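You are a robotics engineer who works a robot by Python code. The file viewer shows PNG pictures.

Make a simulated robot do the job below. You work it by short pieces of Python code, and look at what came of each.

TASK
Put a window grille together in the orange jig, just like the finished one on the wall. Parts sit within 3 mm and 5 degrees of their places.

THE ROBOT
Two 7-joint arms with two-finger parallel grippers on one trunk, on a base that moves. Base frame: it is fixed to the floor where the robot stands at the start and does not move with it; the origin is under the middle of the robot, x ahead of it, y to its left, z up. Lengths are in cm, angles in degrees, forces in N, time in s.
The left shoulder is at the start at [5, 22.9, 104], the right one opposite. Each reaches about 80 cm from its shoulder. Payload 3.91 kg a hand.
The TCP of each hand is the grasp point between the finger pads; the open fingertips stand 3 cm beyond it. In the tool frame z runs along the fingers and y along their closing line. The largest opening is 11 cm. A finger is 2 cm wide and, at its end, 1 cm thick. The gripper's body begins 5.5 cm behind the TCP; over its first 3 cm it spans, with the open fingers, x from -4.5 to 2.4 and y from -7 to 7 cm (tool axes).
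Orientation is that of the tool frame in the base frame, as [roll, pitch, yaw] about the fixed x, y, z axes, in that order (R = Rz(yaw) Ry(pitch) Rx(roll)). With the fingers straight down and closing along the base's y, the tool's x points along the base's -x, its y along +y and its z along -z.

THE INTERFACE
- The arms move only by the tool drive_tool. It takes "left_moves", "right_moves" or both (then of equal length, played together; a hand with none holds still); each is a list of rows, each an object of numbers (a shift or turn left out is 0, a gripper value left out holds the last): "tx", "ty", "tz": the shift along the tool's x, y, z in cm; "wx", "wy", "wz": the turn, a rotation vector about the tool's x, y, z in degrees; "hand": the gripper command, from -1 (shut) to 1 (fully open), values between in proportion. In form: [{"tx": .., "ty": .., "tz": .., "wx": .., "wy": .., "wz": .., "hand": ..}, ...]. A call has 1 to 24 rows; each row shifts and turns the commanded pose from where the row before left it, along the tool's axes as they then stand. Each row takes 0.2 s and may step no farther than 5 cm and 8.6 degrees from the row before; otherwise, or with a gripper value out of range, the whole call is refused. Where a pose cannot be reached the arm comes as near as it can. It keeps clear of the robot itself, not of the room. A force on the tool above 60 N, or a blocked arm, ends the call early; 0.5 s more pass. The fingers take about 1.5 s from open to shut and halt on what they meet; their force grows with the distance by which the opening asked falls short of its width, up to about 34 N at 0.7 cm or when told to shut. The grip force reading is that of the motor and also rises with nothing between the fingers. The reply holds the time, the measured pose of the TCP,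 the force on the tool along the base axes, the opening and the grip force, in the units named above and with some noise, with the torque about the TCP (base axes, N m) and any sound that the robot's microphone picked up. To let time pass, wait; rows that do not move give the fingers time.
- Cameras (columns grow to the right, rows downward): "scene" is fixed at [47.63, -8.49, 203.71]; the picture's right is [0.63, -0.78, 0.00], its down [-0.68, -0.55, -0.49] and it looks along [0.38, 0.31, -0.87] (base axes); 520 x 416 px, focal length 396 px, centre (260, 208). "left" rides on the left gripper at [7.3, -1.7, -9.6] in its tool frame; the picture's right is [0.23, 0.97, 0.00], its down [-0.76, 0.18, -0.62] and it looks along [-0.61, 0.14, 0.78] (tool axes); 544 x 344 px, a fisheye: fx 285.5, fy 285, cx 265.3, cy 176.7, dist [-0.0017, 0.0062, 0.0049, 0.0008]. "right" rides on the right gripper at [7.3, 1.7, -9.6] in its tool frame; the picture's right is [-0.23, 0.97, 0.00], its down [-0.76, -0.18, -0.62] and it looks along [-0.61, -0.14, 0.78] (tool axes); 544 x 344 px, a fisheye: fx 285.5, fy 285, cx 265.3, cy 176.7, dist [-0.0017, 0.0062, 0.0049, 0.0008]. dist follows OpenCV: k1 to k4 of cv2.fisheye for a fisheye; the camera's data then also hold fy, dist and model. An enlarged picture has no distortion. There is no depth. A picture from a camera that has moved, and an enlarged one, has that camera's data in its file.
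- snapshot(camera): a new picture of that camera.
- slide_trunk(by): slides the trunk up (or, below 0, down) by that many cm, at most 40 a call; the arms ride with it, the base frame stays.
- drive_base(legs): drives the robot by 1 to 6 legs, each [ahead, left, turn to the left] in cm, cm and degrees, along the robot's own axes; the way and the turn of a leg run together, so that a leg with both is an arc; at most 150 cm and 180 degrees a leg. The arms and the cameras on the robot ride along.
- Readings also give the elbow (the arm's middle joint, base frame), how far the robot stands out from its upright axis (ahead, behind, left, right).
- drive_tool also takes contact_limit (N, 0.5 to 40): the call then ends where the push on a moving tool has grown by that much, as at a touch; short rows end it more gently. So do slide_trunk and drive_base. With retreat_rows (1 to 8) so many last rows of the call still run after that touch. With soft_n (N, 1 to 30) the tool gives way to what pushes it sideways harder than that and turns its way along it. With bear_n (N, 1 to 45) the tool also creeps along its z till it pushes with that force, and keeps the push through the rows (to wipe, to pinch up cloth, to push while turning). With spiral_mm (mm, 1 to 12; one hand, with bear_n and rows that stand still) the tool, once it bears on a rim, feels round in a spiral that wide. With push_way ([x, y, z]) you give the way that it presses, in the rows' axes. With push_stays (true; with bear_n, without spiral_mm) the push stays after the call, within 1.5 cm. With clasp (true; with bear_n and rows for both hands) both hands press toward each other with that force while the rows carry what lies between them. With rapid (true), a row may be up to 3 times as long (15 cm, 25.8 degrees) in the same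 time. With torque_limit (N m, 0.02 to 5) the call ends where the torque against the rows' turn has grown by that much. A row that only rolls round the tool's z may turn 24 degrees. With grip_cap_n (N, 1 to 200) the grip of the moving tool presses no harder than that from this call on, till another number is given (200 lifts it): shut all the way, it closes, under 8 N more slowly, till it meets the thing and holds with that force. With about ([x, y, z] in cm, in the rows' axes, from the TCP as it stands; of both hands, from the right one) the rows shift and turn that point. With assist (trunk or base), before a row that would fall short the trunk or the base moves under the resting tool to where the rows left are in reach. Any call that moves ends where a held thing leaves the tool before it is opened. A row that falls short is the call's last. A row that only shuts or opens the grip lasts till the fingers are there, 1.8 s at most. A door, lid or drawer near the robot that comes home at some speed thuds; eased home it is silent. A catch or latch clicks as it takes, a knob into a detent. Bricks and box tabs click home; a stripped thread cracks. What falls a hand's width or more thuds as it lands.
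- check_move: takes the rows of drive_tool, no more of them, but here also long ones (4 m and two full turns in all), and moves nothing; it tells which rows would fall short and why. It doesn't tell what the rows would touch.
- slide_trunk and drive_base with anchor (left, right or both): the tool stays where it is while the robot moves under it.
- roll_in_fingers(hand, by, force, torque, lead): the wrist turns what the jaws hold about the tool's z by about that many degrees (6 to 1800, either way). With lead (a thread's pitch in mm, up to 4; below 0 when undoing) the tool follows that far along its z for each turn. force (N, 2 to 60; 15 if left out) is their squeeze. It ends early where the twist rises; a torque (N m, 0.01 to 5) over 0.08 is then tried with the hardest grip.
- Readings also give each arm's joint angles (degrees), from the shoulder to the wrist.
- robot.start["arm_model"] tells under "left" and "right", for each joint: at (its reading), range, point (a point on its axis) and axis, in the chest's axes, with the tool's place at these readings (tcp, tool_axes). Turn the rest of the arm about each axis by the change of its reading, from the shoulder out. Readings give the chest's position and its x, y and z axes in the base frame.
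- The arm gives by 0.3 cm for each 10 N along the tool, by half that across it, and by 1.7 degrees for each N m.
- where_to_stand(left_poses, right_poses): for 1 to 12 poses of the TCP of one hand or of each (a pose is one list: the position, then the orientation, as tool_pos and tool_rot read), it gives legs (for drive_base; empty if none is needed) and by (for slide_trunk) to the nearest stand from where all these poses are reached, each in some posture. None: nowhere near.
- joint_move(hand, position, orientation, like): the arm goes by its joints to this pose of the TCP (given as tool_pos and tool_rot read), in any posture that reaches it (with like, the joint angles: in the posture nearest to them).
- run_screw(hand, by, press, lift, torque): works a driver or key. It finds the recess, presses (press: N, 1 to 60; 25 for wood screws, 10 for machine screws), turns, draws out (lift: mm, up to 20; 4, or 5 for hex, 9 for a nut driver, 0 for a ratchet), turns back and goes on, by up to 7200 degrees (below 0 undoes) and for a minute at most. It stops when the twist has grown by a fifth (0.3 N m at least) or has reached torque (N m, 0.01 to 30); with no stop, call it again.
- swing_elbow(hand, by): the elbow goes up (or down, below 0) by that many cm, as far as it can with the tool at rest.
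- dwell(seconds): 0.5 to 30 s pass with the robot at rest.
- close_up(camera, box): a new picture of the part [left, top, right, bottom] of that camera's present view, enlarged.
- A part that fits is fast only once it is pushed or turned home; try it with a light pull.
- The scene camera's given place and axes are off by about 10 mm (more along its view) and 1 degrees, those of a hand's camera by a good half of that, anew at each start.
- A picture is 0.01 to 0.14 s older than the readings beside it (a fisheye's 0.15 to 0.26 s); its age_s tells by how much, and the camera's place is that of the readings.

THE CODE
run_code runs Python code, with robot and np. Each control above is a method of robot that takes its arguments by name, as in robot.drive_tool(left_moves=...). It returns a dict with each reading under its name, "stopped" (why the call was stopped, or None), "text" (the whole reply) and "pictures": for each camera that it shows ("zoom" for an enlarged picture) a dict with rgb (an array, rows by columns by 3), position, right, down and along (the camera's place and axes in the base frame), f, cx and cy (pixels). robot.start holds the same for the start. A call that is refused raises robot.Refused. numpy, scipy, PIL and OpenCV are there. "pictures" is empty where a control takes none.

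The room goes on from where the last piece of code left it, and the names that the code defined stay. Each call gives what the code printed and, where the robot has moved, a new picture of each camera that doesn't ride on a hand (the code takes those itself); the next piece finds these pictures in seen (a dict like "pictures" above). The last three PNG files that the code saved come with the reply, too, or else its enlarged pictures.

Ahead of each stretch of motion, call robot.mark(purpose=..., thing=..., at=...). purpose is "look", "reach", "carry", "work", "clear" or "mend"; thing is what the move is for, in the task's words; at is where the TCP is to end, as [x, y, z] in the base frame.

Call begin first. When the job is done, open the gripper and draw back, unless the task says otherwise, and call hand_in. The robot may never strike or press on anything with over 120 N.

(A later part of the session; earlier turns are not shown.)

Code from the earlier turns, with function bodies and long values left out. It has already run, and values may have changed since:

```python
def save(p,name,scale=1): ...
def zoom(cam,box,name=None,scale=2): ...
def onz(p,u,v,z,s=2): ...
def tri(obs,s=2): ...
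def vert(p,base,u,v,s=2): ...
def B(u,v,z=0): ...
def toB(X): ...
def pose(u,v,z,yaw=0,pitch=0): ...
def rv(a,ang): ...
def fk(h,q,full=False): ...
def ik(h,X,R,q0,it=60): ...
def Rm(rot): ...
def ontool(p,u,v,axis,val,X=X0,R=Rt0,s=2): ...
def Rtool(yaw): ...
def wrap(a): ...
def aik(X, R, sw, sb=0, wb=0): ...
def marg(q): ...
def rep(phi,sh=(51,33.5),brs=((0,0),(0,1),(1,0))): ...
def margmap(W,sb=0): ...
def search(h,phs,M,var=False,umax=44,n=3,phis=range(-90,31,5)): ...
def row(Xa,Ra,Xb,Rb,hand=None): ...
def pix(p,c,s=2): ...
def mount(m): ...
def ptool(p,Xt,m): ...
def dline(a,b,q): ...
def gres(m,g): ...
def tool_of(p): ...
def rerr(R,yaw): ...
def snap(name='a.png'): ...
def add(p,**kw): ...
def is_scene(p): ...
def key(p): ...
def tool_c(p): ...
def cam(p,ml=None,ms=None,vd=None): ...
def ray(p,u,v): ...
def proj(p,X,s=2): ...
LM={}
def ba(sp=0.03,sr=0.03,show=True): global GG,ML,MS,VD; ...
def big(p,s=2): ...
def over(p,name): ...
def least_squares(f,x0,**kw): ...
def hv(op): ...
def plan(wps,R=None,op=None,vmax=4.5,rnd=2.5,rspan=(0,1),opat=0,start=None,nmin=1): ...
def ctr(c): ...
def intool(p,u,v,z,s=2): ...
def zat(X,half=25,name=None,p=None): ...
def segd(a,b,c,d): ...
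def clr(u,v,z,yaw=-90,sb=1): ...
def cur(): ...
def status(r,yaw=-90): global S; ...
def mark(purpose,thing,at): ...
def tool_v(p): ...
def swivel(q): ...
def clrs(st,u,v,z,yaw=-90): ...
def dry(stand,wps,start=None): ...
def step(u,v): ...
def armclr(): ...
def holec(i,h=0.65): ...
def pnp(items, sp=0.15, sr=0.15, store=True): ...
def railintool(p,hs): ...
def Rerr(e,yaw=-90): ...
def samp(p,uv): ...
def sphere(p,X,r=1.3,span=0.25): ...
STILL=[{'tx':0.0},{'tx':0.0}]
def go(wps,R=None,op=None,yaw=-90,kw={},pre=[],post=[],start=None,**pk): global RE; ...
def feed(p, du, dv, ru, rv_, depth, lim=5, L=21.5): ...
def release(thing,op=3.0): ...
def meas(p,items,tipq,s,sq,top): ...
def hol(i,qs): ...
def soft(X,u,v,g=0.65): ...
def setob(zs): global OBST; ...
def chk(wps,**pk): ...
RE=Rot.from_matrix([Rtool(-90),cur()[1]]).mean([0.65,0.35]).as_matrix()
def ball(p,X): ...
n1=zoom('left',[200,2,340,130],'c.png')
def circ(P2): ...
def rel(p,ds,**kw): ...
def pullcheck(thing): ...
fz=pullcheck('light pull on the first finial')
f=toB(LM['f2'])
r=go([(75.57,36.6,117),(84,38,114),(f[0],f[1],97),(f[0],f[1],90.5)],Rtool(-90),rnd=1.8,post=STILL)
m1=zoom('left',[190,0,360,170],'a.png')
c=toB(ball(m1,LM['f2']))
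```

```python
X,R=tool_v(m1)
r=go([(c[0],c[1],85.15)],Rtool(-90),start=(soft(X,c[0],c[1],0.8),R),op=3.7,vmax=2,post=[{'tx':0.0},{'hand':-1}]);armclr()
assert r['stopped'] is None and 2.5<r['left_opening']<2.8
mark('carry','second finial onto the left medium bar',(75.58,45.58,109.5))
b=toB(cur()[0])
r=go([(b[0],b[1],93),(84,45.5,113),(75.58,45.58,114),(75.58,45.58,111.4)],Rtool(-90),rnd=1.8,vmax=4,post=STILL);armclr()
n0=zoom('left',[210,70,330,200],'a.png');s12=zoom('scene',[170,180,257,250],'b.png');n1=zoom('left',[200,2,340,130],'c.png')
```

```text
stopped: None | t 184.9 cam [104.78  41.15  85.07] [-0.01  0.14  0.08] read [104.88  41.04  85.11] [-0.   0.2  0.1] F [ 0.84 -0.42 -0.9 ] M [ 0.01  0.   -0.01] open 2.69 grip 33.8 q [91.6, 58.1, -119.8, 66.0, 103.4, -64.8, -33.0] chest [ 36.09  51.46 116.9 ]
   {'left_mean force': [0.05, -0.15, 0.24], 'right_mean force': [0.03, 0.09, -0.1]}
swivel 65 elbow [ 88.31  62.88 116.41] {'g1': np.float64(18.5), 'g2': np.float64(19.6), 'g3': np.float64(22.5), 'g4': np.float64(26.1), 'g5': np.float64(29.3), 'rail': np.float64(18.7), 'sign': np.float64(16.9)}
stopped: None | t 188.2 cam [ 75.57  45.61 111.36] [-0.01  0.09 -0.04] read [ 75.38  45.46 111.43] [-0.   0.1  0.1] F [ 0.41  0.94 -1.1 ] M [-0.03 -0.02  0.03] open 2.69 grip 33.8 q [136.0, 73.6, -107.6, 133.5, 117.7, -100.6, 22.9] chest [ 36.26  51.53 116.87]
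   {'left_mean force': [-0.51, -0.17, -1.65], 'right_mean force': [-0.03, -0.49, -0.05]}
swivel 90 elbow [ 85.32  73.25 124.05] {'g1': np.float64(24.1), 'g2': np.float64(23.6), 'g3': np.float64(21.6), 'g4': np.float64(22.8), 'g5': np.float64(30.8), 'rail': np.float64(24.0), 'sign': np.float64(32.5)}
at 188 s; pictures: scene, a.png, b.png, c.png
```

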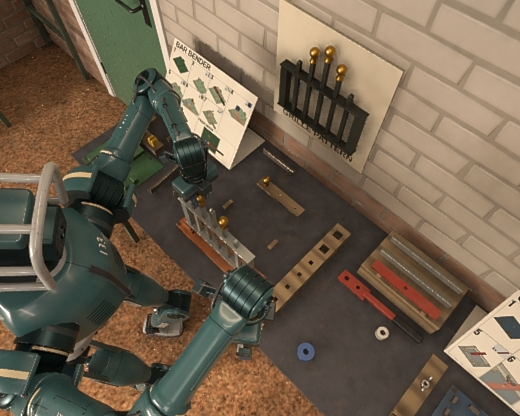

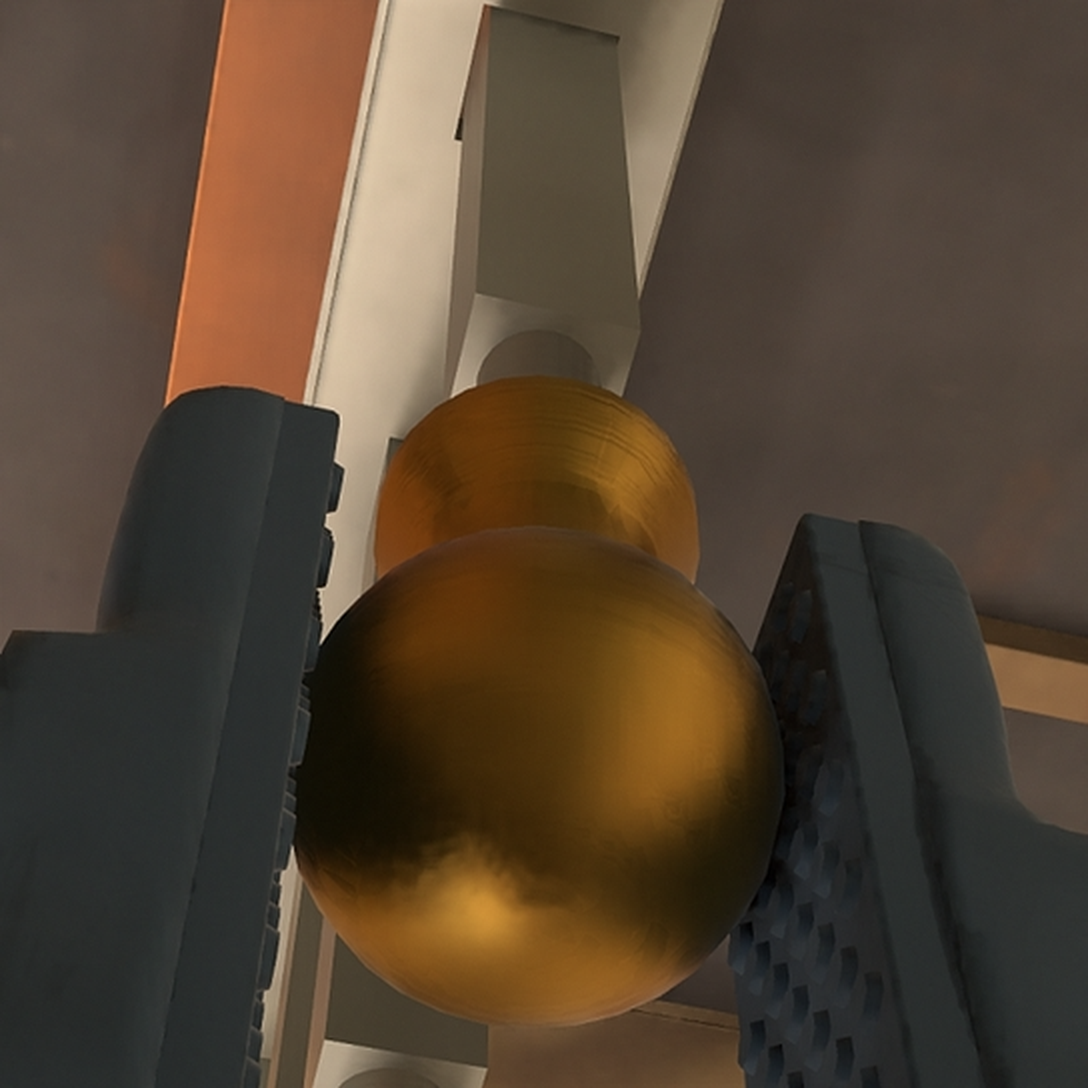

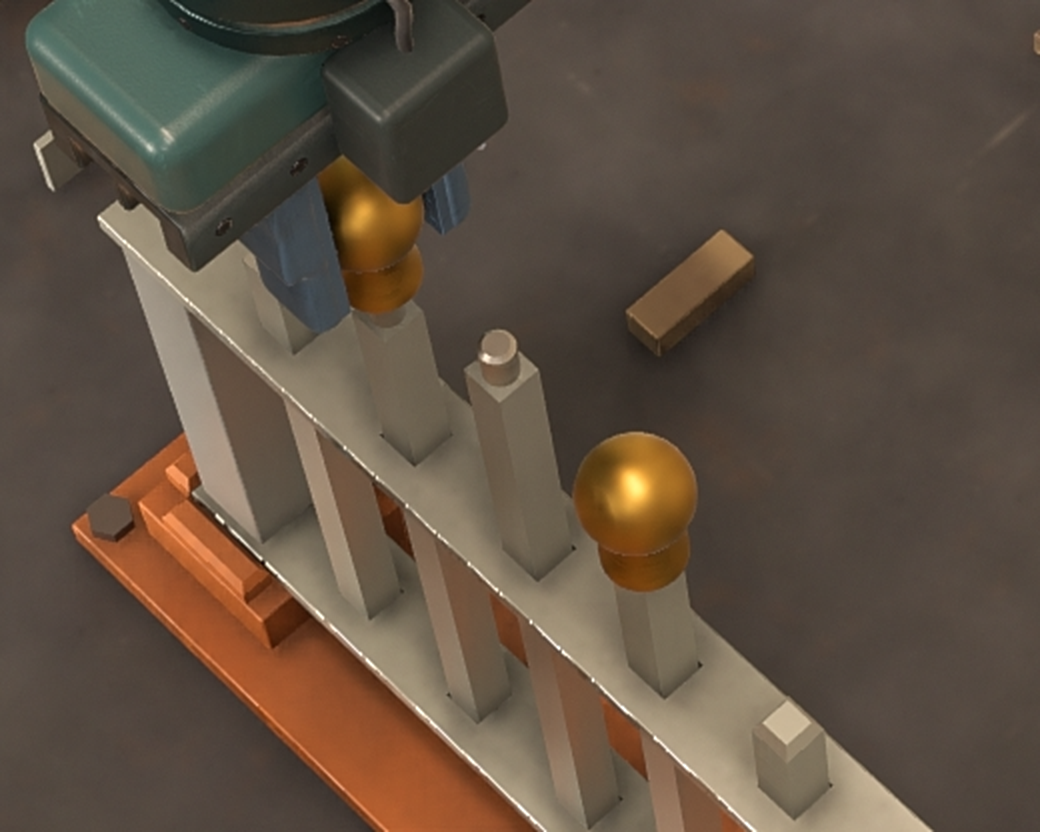

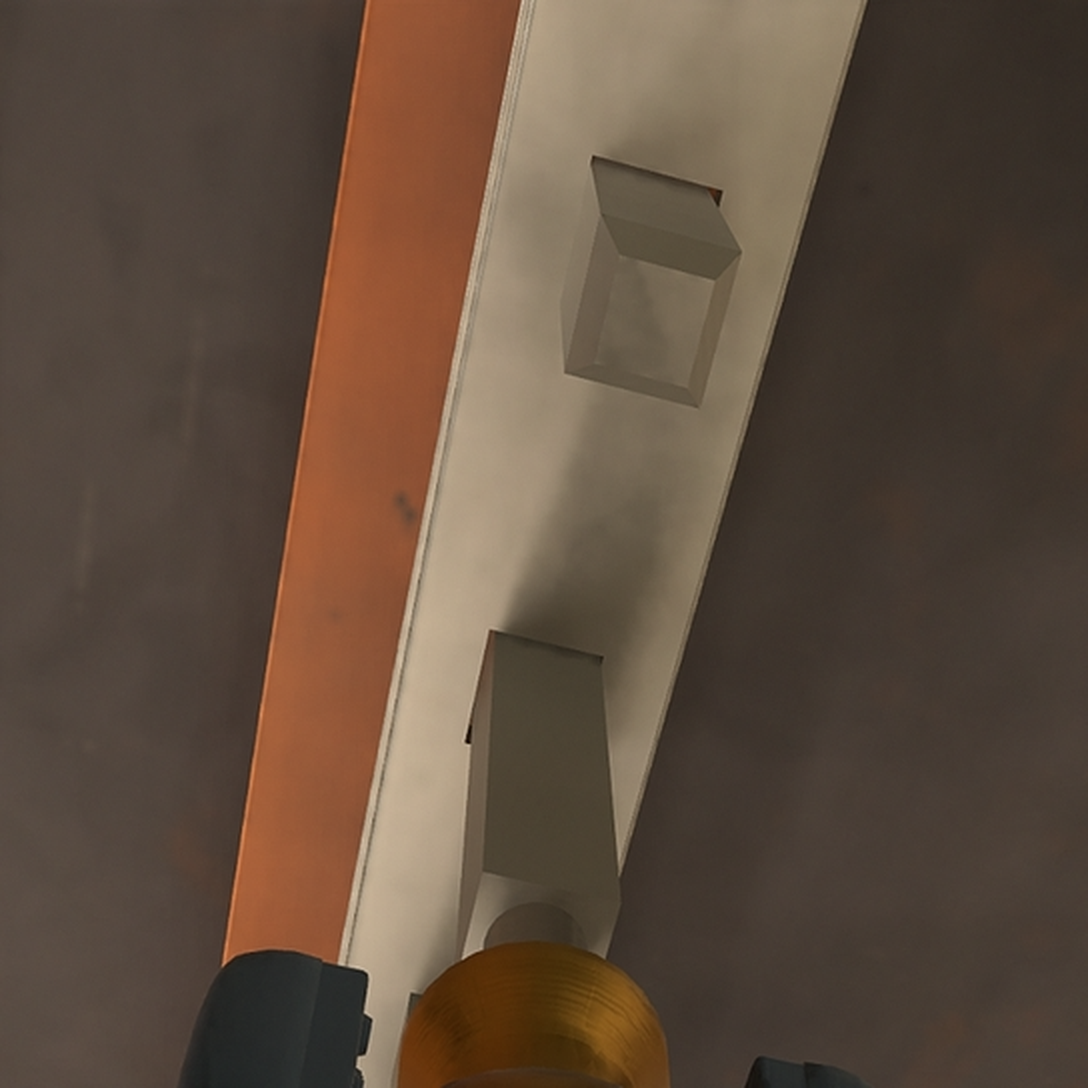

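```python
pnp([(n1,LM['spot'],(404,508)),(n0,LM['s2NL'],(475,293)),(n0,LM['s3NL'],(324,1040))]+[(n1,X+B(0.04,0.05,-0.13),q) for X,q in hol(1,[(592,155),(723,191)])+hol(2,[(490,629),(604,657),None,(465,742)])])
X,R=tool_v(n1);print('tool',toB(X),rerr(R,-90))
sh=[toB(onz(n0,*q,105.03)) for q in [(475,293),(641,331)]];pc=np.mean(sh,0)-[0,0.6,0];print('shoulder',sh,pc)
fl=[(374,545),(380,485),(410,430),(470,389),(540,377),(620,396),(680,463),(697,522),(695,572)]
cc,e=circ([intool(n0,*q,4.3) for q in fl]);fc=toB(X+R@[cc[0],cc[1],4.3]);print(cc,e,fc,'shift',pc-fc)
c=ball(n0,X+R@[-0.15,0,1.4])
```

```text
pnp d [ 0.02  0.12 -0.15] [-0.19  0.13 -0.02] rms 1.05
tool [ 75.58  45.73 111.2 ] [-0.2   0.22 -0.07]
shoulder [array([ 75.  ,  46.19, 105.03]), array([ 76.21,  46.19, 105.03])] [ 75.6   45.59 105.03]
[-0.23  0.05  1.09] 0.018 [ 75.61  45.48 106.9 ] shift [-0.01  0.11 -1.87]
ball [ 75.61  45.51 109.8 ] rad 1.373 0.69 in tool [-0.21  0.03  1.4 ]
at 188 s; pictures: none, as the robot has not moved
```

```python
r=rel(n1,[(-0.01,0.1,-0.5),(-0.01,0.1,-2.5)],vmax=0.3,rnd=0,kw=dict(contact_limit=12))
n0=zoom('left',[210,70,330,200],'a.png')
if r.get('heard'):
    fz=pullcheck('light pull on the second finial');print(fz)
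```

```text
stopped: stopped in row 11 (left hand): the force on the tool changed by as much as was asked; the commanded pose now lies on the row's line, as far along as the tool got | t 191.0 cam [ 75.75  45.8  109.46] [0.02 0.46 0.04] read [ 75.62  45.59 109.55] [ 0.   0.5 -0. ] F [-0.88 -0.28  0.3 ] M [ 0.    0.16 -0.01] open 2.69 grip 34.2 q [133.3, 75.3, -108.5, 135.0, 114.7, -98.9, 22.4] chest [ 36.23  51.53 116.86]
   {'heard': 'snap'}
stopped: None | t 192.1 cam [ 75.71  45.71 109.84] [ 0.03  0.42 -0.03] read [ 75.58  45.64 110.02] [ 0.   0.5 -0.1] F [-1.58  0.75 -5.2 ] M [-0.01  0.18  0.  ] open 2.69 grip 33.9 q [133.7, 75.1, -107.9, 134.7, 115.4, -99.6, 22.4] chest [ 36.27  51.52 116.87]
   {'left_mean force': [-0.93, 0.04, -3.98], 'right_mean force': [0.21, 0.01, -0.43]}
-3.98
at 192 s; pictures: scene, a.png
```

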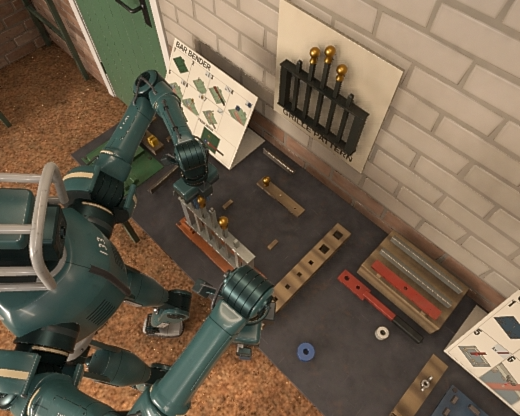

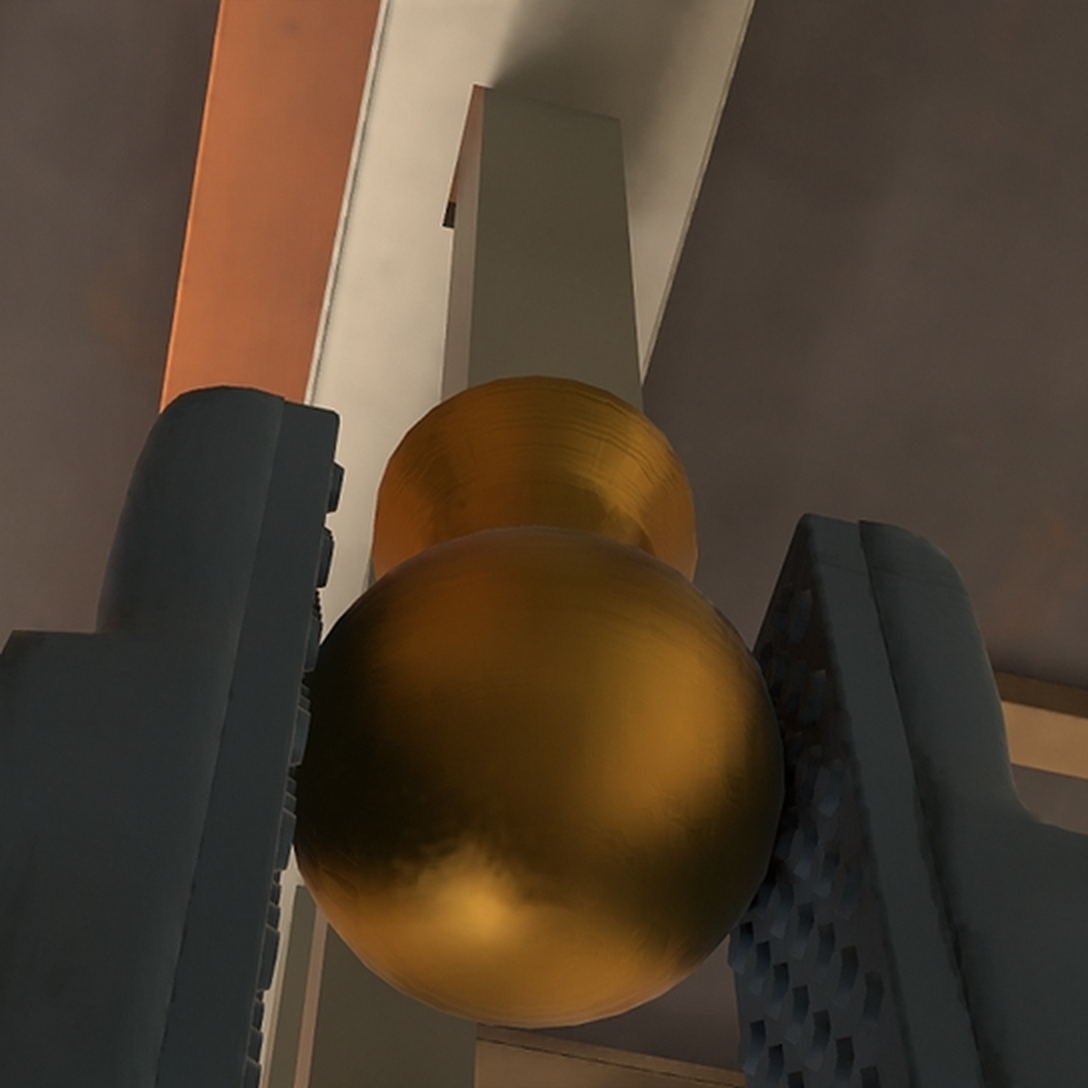

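```python
r=robot.drive_tool(left_moves=[{'tz':0.3},{'tz':0.28}]);status(r)
release('second finial',4.2)
f=toB(LM['f1']);mark('reach','third brass finial',(f[0],f[1],85.15));setob((102.8,109.6,109.4,109.6,102.8))
r=go([(75.58,45.7,117),(84,46.3,114),(f[0],f[1],97),(f[0],f[1],90.5)],Rtool(-90),rnd=1.8,post=STILL);armclr()
m1=zoom('left',[190,0,360,170],'a.png');s12=zoom('scene',[165,180,275,280],'b.png');c=toB(ball(m1,LM['f1']))
```

```text
stopped: None | t 192.7 cam [ 75.65  45.85 109.5 ] [0.04 0.37 0.08] read [ 75.54  45.64 109.62] [0.1 0.3 0.1] F [-0.52 -0.85 -1.1 ] M [-0.02  0.18  0.02] open 2.69 grip 33.9 q [133.1, 75.3, -108.1, 135.2, 114.6, -99.1, 22.6] chest [ 36.26  51.52 116.88]
stopped: None | t 193.3 cam [ 75.6   45.58 109.45] [0.13 0.34 0.05] read [ 75.61  45.7  109.69] [0.1 0.3 0.1] F [ 0.46  0.45 -1.1 ] M [-0.01 -0.01  0.03] open 4.16 grip 0.0 q [133.0, 75.2, -108.2, 135.0, 114.6, -99.0, 22.5] chest [ 36.26  51.52 116.88]
   {'left_mean force': [-0.36, -0.44, -0.35], 'right_mean force': [0.18, 0.02, -0.08]}
stopped: None | t 196.4 cam [104.9   47.99  90.41] [-0.03 -0.19  0.05] read [105.    47.8   90.59] [-0.2 -0.2  0. ] F [-1.05  0.5   0.  ] M [-0.02 -0.   -0.01] open 4.16 grip 0.0 q [104.7, 72.0, -123.7, 78.0, 98.7, -71.6, -34.3] chest [ 36.25  51.53 116.85]
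   {'left_mean force': [-0.2, -0.38, -0.05], 'right_mean force': [-0.18, -0.36, -0.46]}
swivel 72 elbow [ 87.14  70.51 118.62] {'g1': np.float64(22.0), 'g2': np.float64(22.1), 'g3': np.float64(26.2), 'g4': np.float64(30.2), 'g5': np.float64(34.0), 'rail': np.float64(21.5), 'sign': np.float64(13.5)}
ball [104.88  47.97  83.66] rad 1.374 0.86 in tool [-0.02 -0.05  6.75]
at 196 s; pictures: scene, a.png, b.png
```

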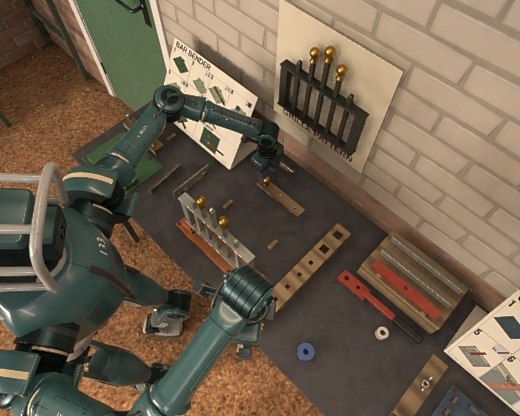

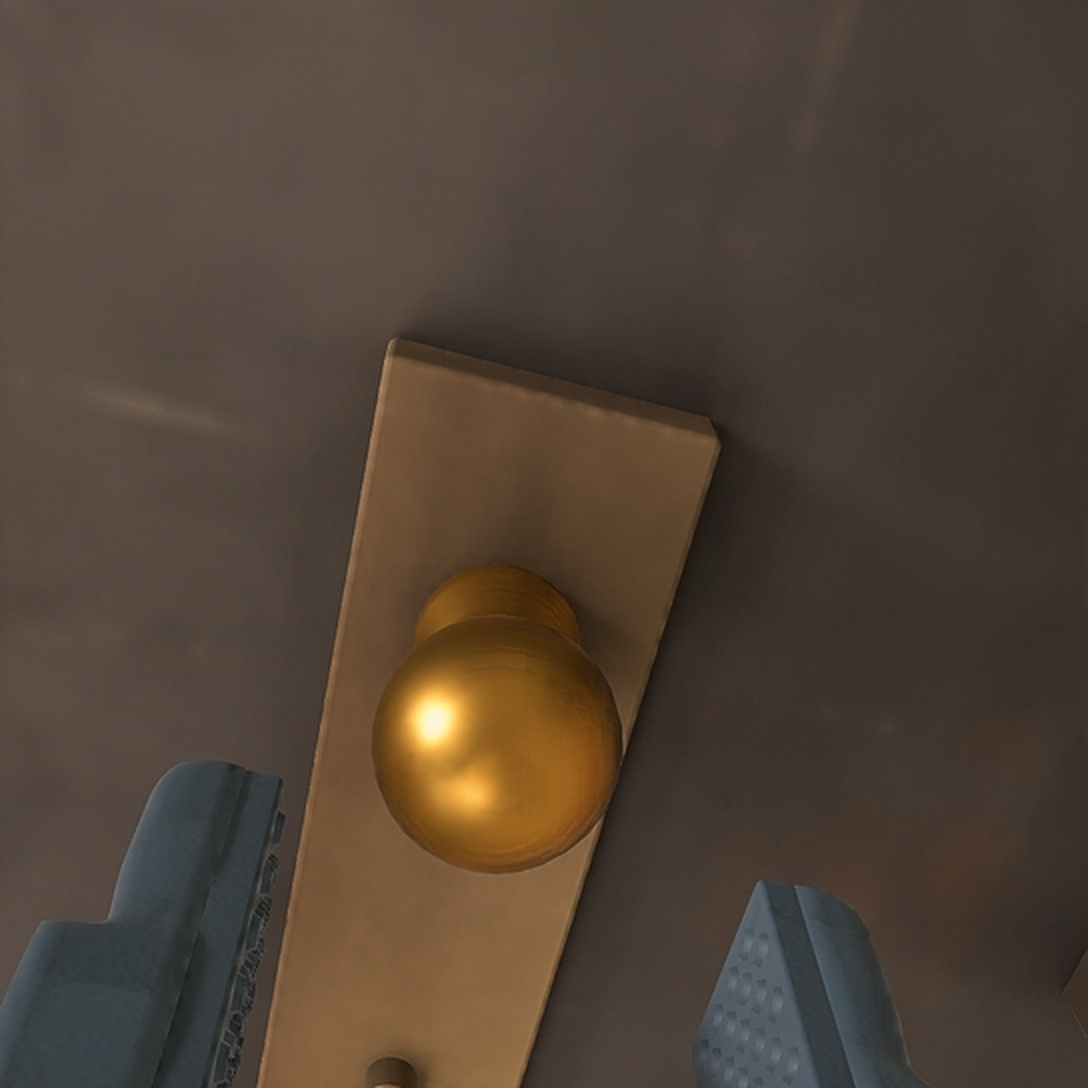

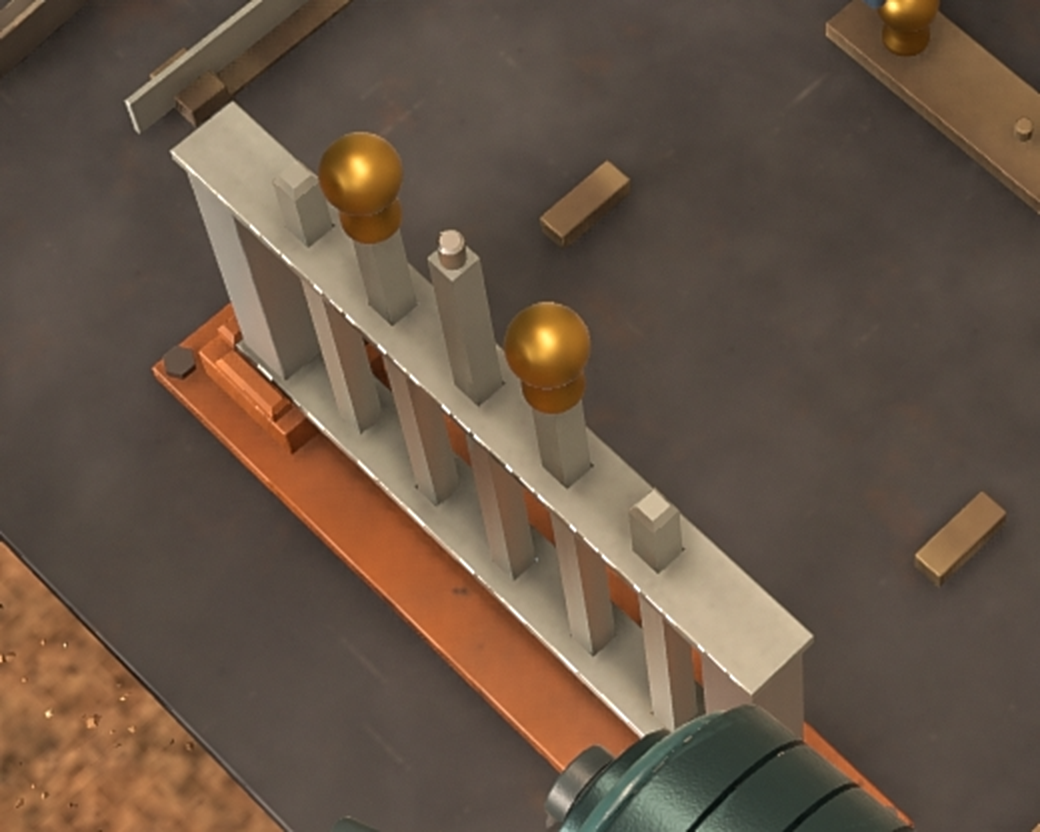

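```python
X,R=tool_v(m1)
r=go([(c[0],c[1],85.15)],Rtool(-90),start=(soft(X,c[0],c[1],0.8),R),op=3.7,vmax=2,post=[{'tx':0.0},{'hand':-1}]);armclr()
assert r['stopped'] is None and 2.5<r['left_opening']<2.8
mark('carry','third finial onto the middle bar',(75.56,41.1,112.5))
b=toB(cur()[0])
r=go([(b[0],b[1],93),(84,42,116),(75.56,41.1,117),(75.56,41.1,114.4)],Rtool(-90),rnd=1.8,vmax=4,post=STILL);armclr()
n0=zoom('left',[210,70,330,200],'a.png');s12=zoom('scene',[170,180,257,250],'b.png');n1=zoom('left',[200,2,340,130],'c.png')
```

```text
stopped: None | t 198.1 cam [104.75  48.14  85.2 ] [-0.19 -0.16  0.12] read [104.75  47.93  85.39] [-0.3 -0.2  0. ] F [ 0.62 -0.14  0.2 ] M [ 0.01 -0.03  0.03] open 2.67 grip 34.2 q [96.6, 69.7, -123.7, 75.3, 99.9, -63.9, -35.0] chest [ 36.26  51.52 116.85]
   {'left_mean force': [0.39, -0.37, 0.24], 'right_mean force': [-0.05, 0.15, 0.01]}
swivel 66 elbow [ 87.56  69.19 117.17] {'g1': np.float64(21.1), 'g2': np.float64(21.3), 'g3': np.float64(25.5), 'g4': np.float64(29.6), 'g5': np.float64(33.1), 'rail': np.float64(20.5), 'sign': np.float64(12.6)}
stopped: None | t 201.7 cam [ 75.55  41.09 114.38] [ 0.25 -0.11  0.06] read [ 75.64  40.88 114.45] [ 0.2 -0.  -0. ] F [ 0.08  0.21 -2.2 ] M [-0.01  0.03  0.01] open 2.67 grip 33.7 q [130.7, 63.2, -101.1, 124.0, 119.4, -101.1, 24.2] chest [ 36.26  51.52 116.89]
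   {'left_mean force': [-0.08, 0.16, -1.39], 'right_mean force': [0.27, 0.05, 0.2]}
swivel 87 elbow [ 86.1   68.29 126.85] {'g1': np.float64(23.8), 'g2': np.float64(22.4), 'g3': np.float64(23.5), 'g4': np.float64(24.2), 'g5': np.float64(31.9), 'rail': np.float64(24.1), 'sign': np.float64(31.7)}
at 202 s; pictures: scene, a.png, b.png, c.png
```

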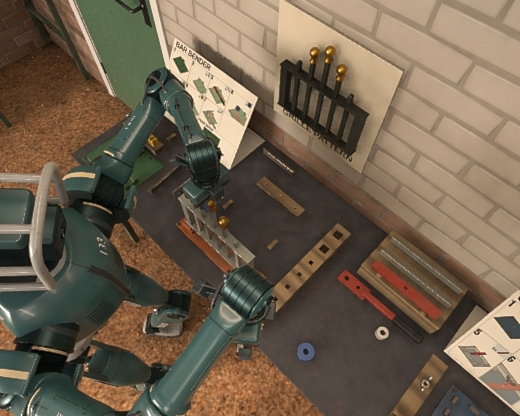

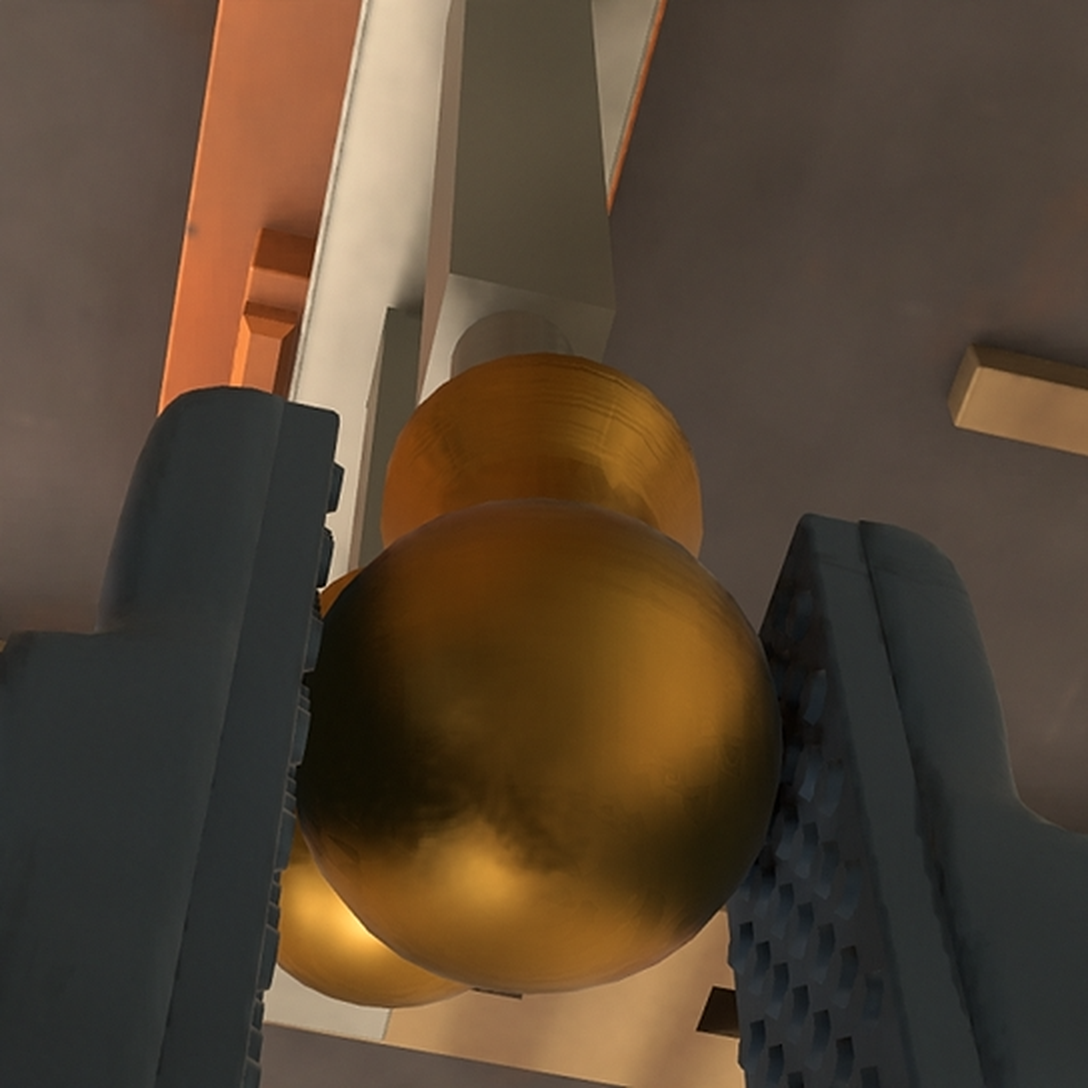

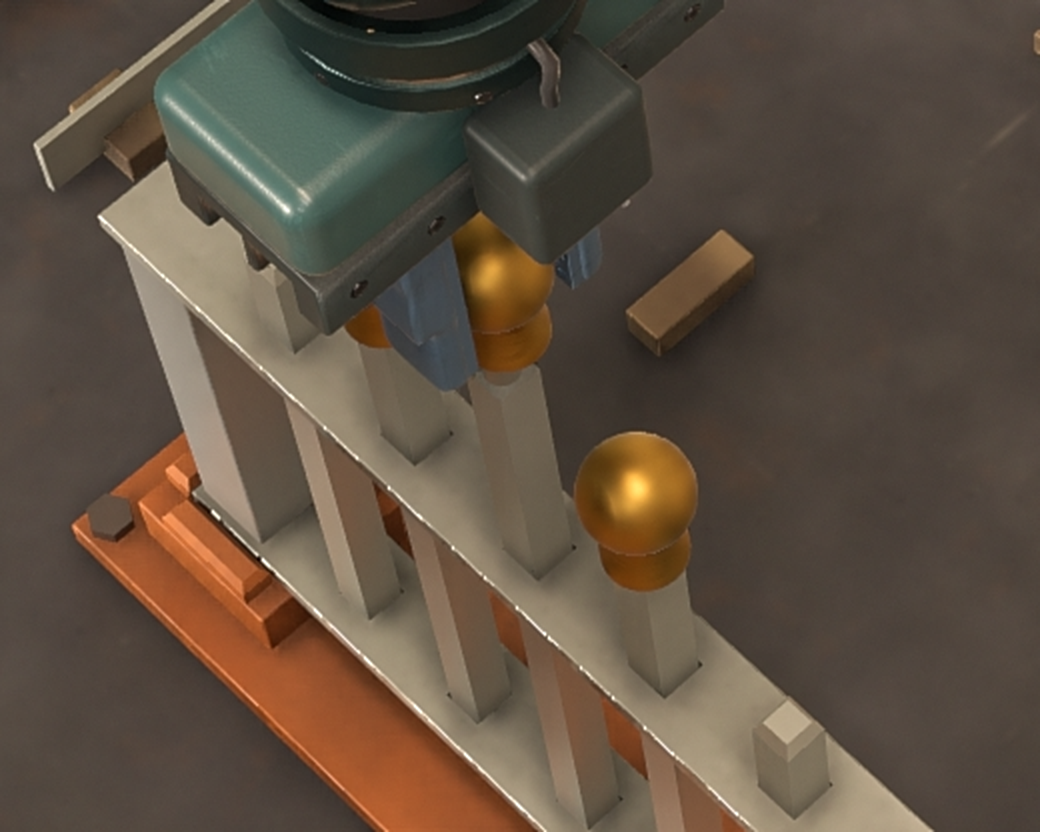

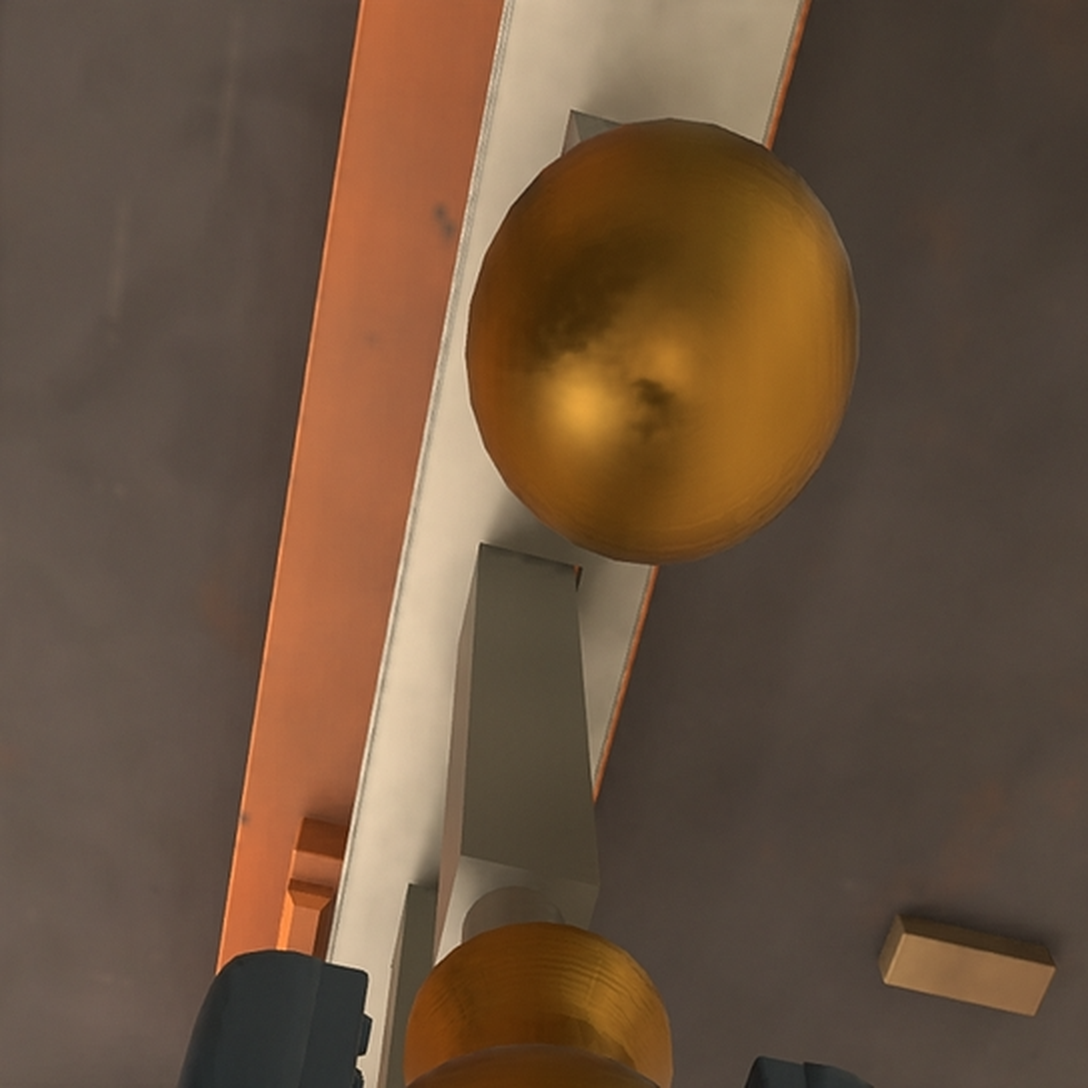

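```python
pnp([(n1,LM['spot'],(443,221)),(n0,LM['s3NL'],(449,272)),(n0,LM['kRNL'],(252,265))]+[(n1,X+B(0.04,0.05,-0.13),q) for X,q in hol(2,[(571,109)])+hol(3,[(481,543),(583,568)])+hol(4,[(409,883)])])
X,R=tool_v(n1);print('tool',toB(X),rerr(R,-90))
sh=[toB(onz(n0,*q,108.04)) for q in [(449,272),(615,310)]];pc=np.mean(sh,0)-[0,0.6,0];print('shoulder',sh,pc)
fl=[(381,520),(386,465),(415,405),(475,364),(545,353),(622,372),(684,440),(702,495),(701,550)]
cc,e=circ([intool(n0,*q,4.47) for q in fl]);fc=toB(X+R@[cc[0],cc[1],4.47]);print(cc,e,fc,'shift',pc-fc)
c=ball(n0,X+R@[-0.1,0,1.57])
```

```text
pnp d [ 0.16  0.04 -0.1 ] [-0.25  0.1  -0.03] rms 1.24
tool [ 75.72  41.13 114.28] [-0.   -0.01  0.03]
shoulder [array([ 74.94,  41.7 , 108.04]), array([ 76.15,  41.69, 108.04])] [ 75.55  41.09 108.04]
[-0.14  0.06  1.09] 0.023 [ 75.78  40.99 109.81] shift [-0.23  0.11 -1.77]
ball [ 75.73  41.01 112.71] rad 1.373 0.73 in tool [-0.12  0.02  1.57]
at 202 s; pictures: none, as the robot has not moved
```

```python
r=rel(n1,[(-0.2,0.09,-0.25),(-0.2,0.09,-2.4)],vmax=0.3,rnd=0,kw=dict(contact_limit=12))
n0=zoom('left',[210,70,330,200],'a.png')
if r.get('heard'):
    fz=pullcheck('light pull on the third finial');print(fz)
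```

```text
stopped: stopped in row 10 (left hand): the force on the tool changed by as much as was asked; the commanded pose now lies on the row's line, as far along as the tool got | t 204.2 cam [ 75.48  41.03 112.71] [0.06 0.4  0.11] read [ 75.55  41.08 112.81] [ 0.   0.3 -0. ] F [-0.68 -0.26  1.  ] M [0.   0.17 0.02] open 2.67 grip 34.1 q [128.7, 64.5, -101.4, 125.9, 117.6, -99.3, 24.6] chest [ 36.24  51.54 116.88]
   {'heard': 'snap'}
stopped: None | t 205.4 cam [ 75.38  41.22 113.1 ] [0.03 0.22 0.  ] read [ 75.5   41.11 113.09] [ 0.   0.2 -0. ] F [-0.17  0.79 -4.6 ] M [-0.    0.26  0.03] open 2.67 grip 34.4 q [129.0, 64.3, -101.0, 125.9, 118.0, -99.8, 24.8] chest [ 36.27  51.52 116.89]
   {'left_mean force': [-0.92, 0.09, -4.52], 'right_mean force': [0.18, -0.08, 0.05]}
-4.52
at 205 s; pictures: scene, a.png
```

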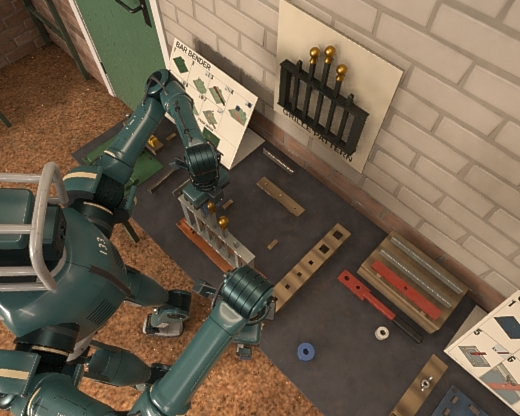

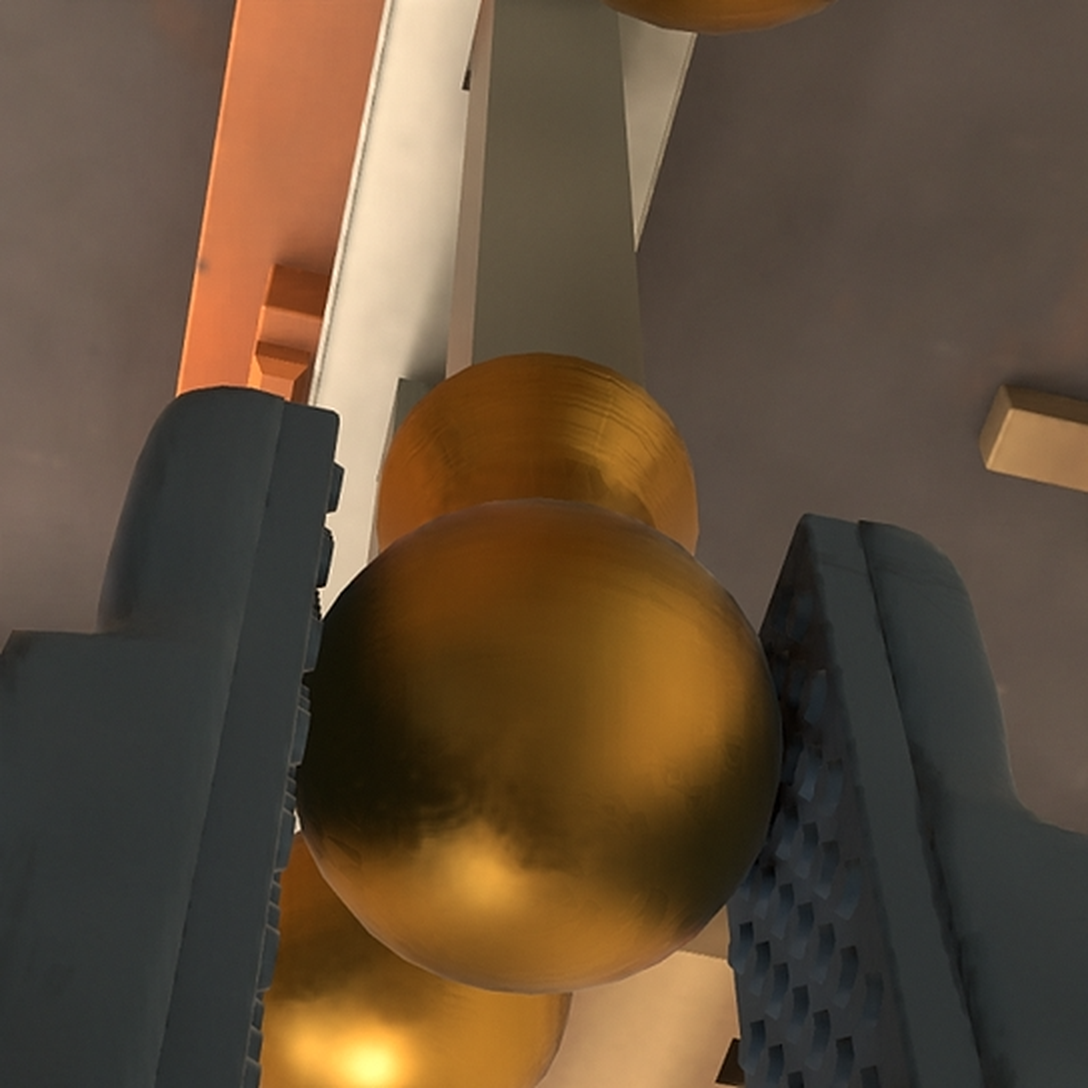

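```python
r=robot.drive_tool(left_moves=[{'tz':0.3},{'tz':0.3}]);status(r)
mark('clear','finished grille',(89,55,122))
r=robot.drive_tool(left_moves=[{'hand':hv(4.4)}]);status(r)
r=go([(75.56,41.15,120),(89,55,122)],Rtool(-90),op=11,opat=0.1,rnd=1.8,post=STILL)
Lf=snap('a.png');sF=zoom('scene',[165,180,275,280],'b.png');pF=zoom('left',[90,20,250,220],'c.png')
```

```text
stopped: None | t 206.0 cam [ 75.59  41.18 112.69] [-0.1   0.16  0.2 ] read [ 75.44  41.16 112.99] [-0.1  0.2  0.1] F [-1.82 -0.98  0.9 ] M [ 0.03  0.33 -0.02] open 2.67 grip 33.8 q [128.6, 64.7, -101.1, 126.3, 117.5, -99.4, 24.8] chest [ 36.25  51.52 116.9 ]
stopped: None | t 206.8 cam [ 75.41  41.17 112.7 ] [ 0.24 -0.19 -0.39] read [ 75.49  41.07 112.77] [ 0.1 -0.3 -0.3] F [ 1.59 -0.85  0.2 ] M [ 0.02 -0.01  0.03] open 4.35 grip 0.0 q [128.4, 64.3, -101.2, 126.2, 117.2, -99.5, 24.5] chest [ 36.26  51.52 116.89]
   {'left_mean force': [-0.32, -0.17, 0.19], 'right_mean force': [-0.08, 0.13, 0.01]}
Traceback (most recent call last):
  File "code104", line 5, in <module>
    r=go([(75.56,41.15,120),(89,55,122)],Rtool(-90),op=11,opat=0.1,rnd=1.8,post=STILL)
  File "code65", line 8, in go
    if 'every row' not in c: raise RuntimeError(c)
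                             ^^^^^^^^^^^^^^^^^^^^^
RuntimeError: left hand would fall short: row 6, 7, 8 (row 6: joint 1, 6 at its end (1 is at the shoulder); short by 1.9 cm and 0.0 degrees; another posture of the arm reaches the last pose; with assist the robot looks for a place from which the rows are in reach)
at 207 s; pictures: scene
```

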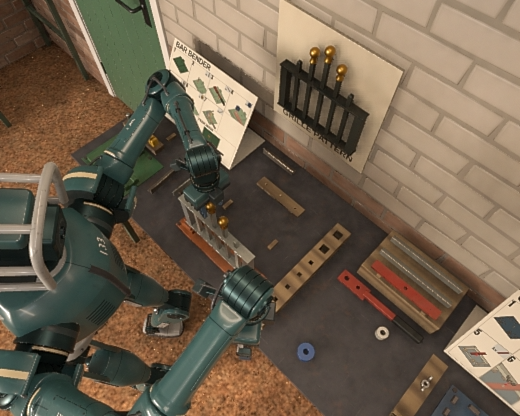

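```python
for e in [(92,53,117),(92,50,117),(92,46,117)]:
    t=chk([(75.56,41.15,120),e],rnd=1.8);print(e,t)
    if t[1]=='ok':break
mark('clear','finished grille',e)
r=go([(75.56,41.15,120),e],Rtool(-90),op=11,opat=0.1,rnd=1.8,post=STILL)
Lf=snap('a.png');sF=zoom('scene',[165,180,275,280],'b.png')
```

```text
(92, 53, 117) (8, 'ok')
stopped: None | t 209.1 cam [ 92.09  52.52 116.98] [ 0.1  -0.25 -0.17] read [ 91.88  52.43 117.16] [-0.  -0.3 -0.2] F [0.45 0.54 0.  ] M [-0.02 -0.01 -0.01] open 11.03 grip 0.2 q [169.3, 80.6, -140.1, 104.3, 107.4, -115.2, -15.6] chest [ 36.26  51.52 116.92]
   {'left_mean force': [0.19, 0.43, 0.09], 'right_mean force': [-0.21, 0.28, -0.4]}
at 209 s; pictures: scene, a.png, b.png
```

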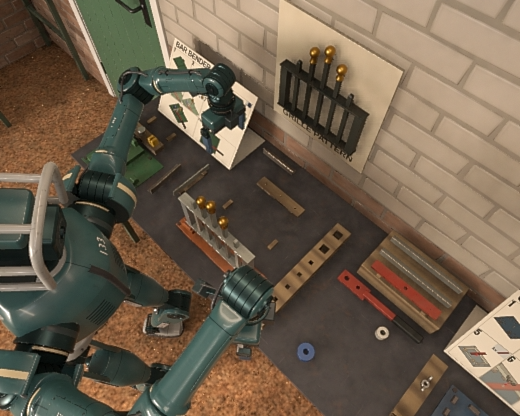

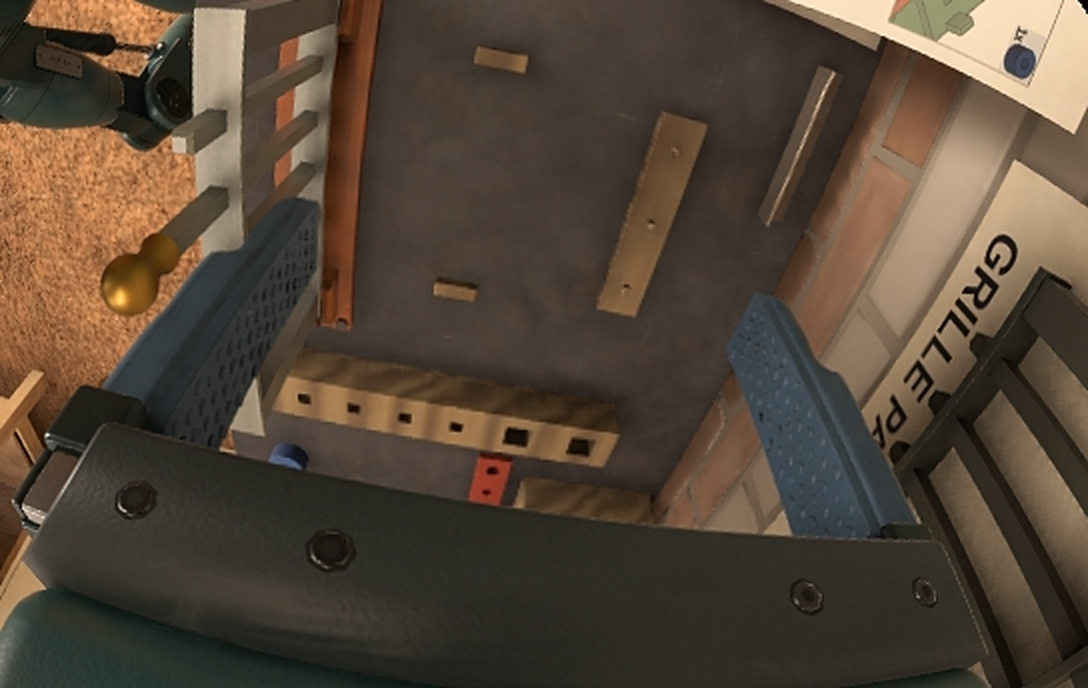

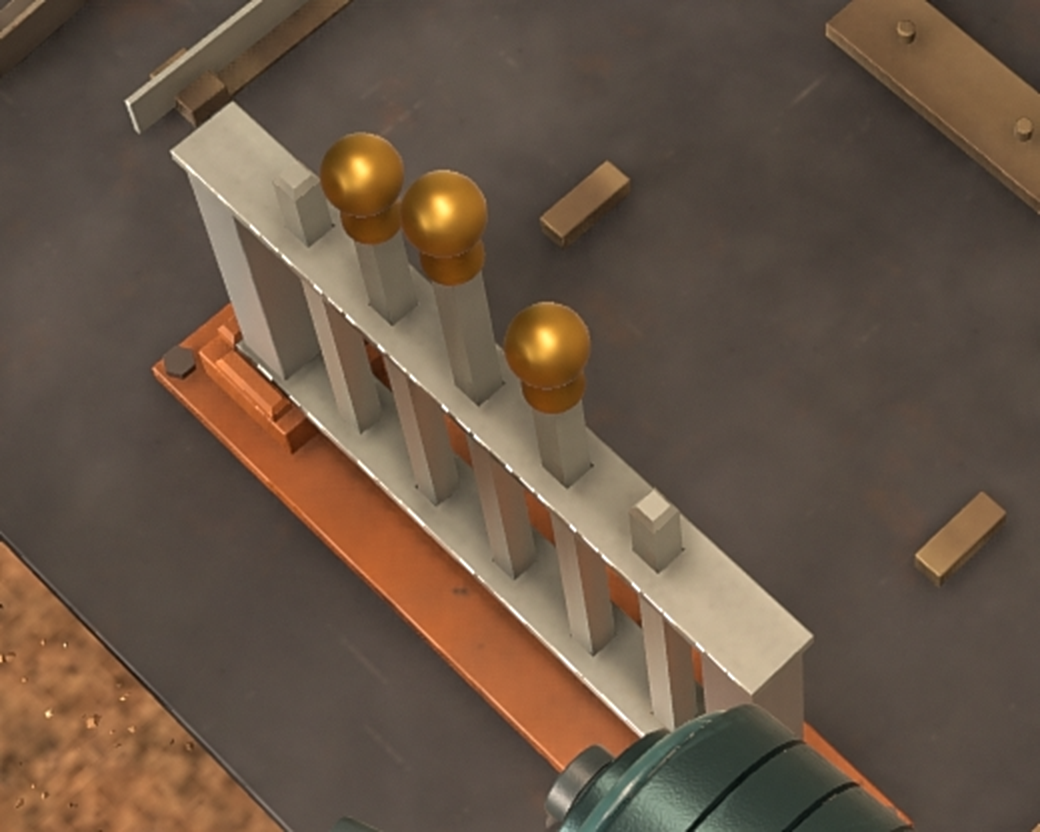

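```python
from PIL import Image
r = robot.snapshot(camera="scene")
p = r["pictures"]["scene"]
print(p["rgb"].shape, p["f"], p["cx"], p["cy"])
Image.fromarray(np.asarray(p["rgb"]).astype(np.uint8)).save("final_scene.png")
def pr(p,X):
    d=np.array(X)-np.array(p["position"])
    z=d@np.array(p["along"])
    return p["cx"]+p["f"]*(d@np.array(p["right"]))/z, p["cy"]+p["f"]*(d@np.array(p["down"]))/z
c=pr(p,B(75.5,41,93))
print(c)
print(r["text"][:1500])
for nm in ("zg","zh","sF"):
    try:
        q=globals()[nm]
        print(nm, q["rgb"].shape, q["f"], q["cx"], q["cy"])
    except Exception as e:
        print(nm,e)
```

```text
(416, 520, 3) 395.9 260.0 208.0
(np.float64(218.0802830294607), np.float64(239.30394259065622))
taken
zg (416, 520, 3) 2287.3 -57.8 970.7
zh (416, 520, 3) 2195.8 -128.3 682.2
sF (416, 520, 3) 1646.8 426.4 116.5
at 209 s; pictures: final_scene.png
```

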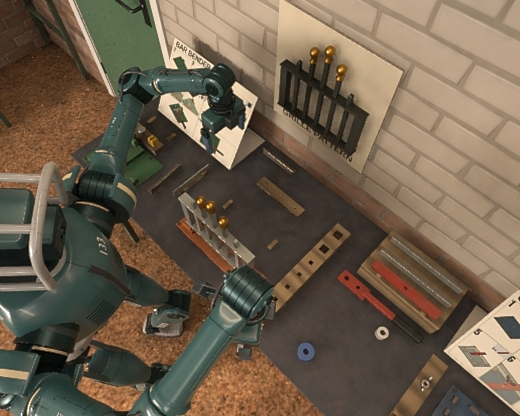

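```python
a=zoom("scene",[160,180,280,276],"final_grille.png")
b=zoom("scene",[245,35,400,159],"final_pattern.png")
```

```text
at 209 s; pictures: final_grille.png, final_pattern.png
```

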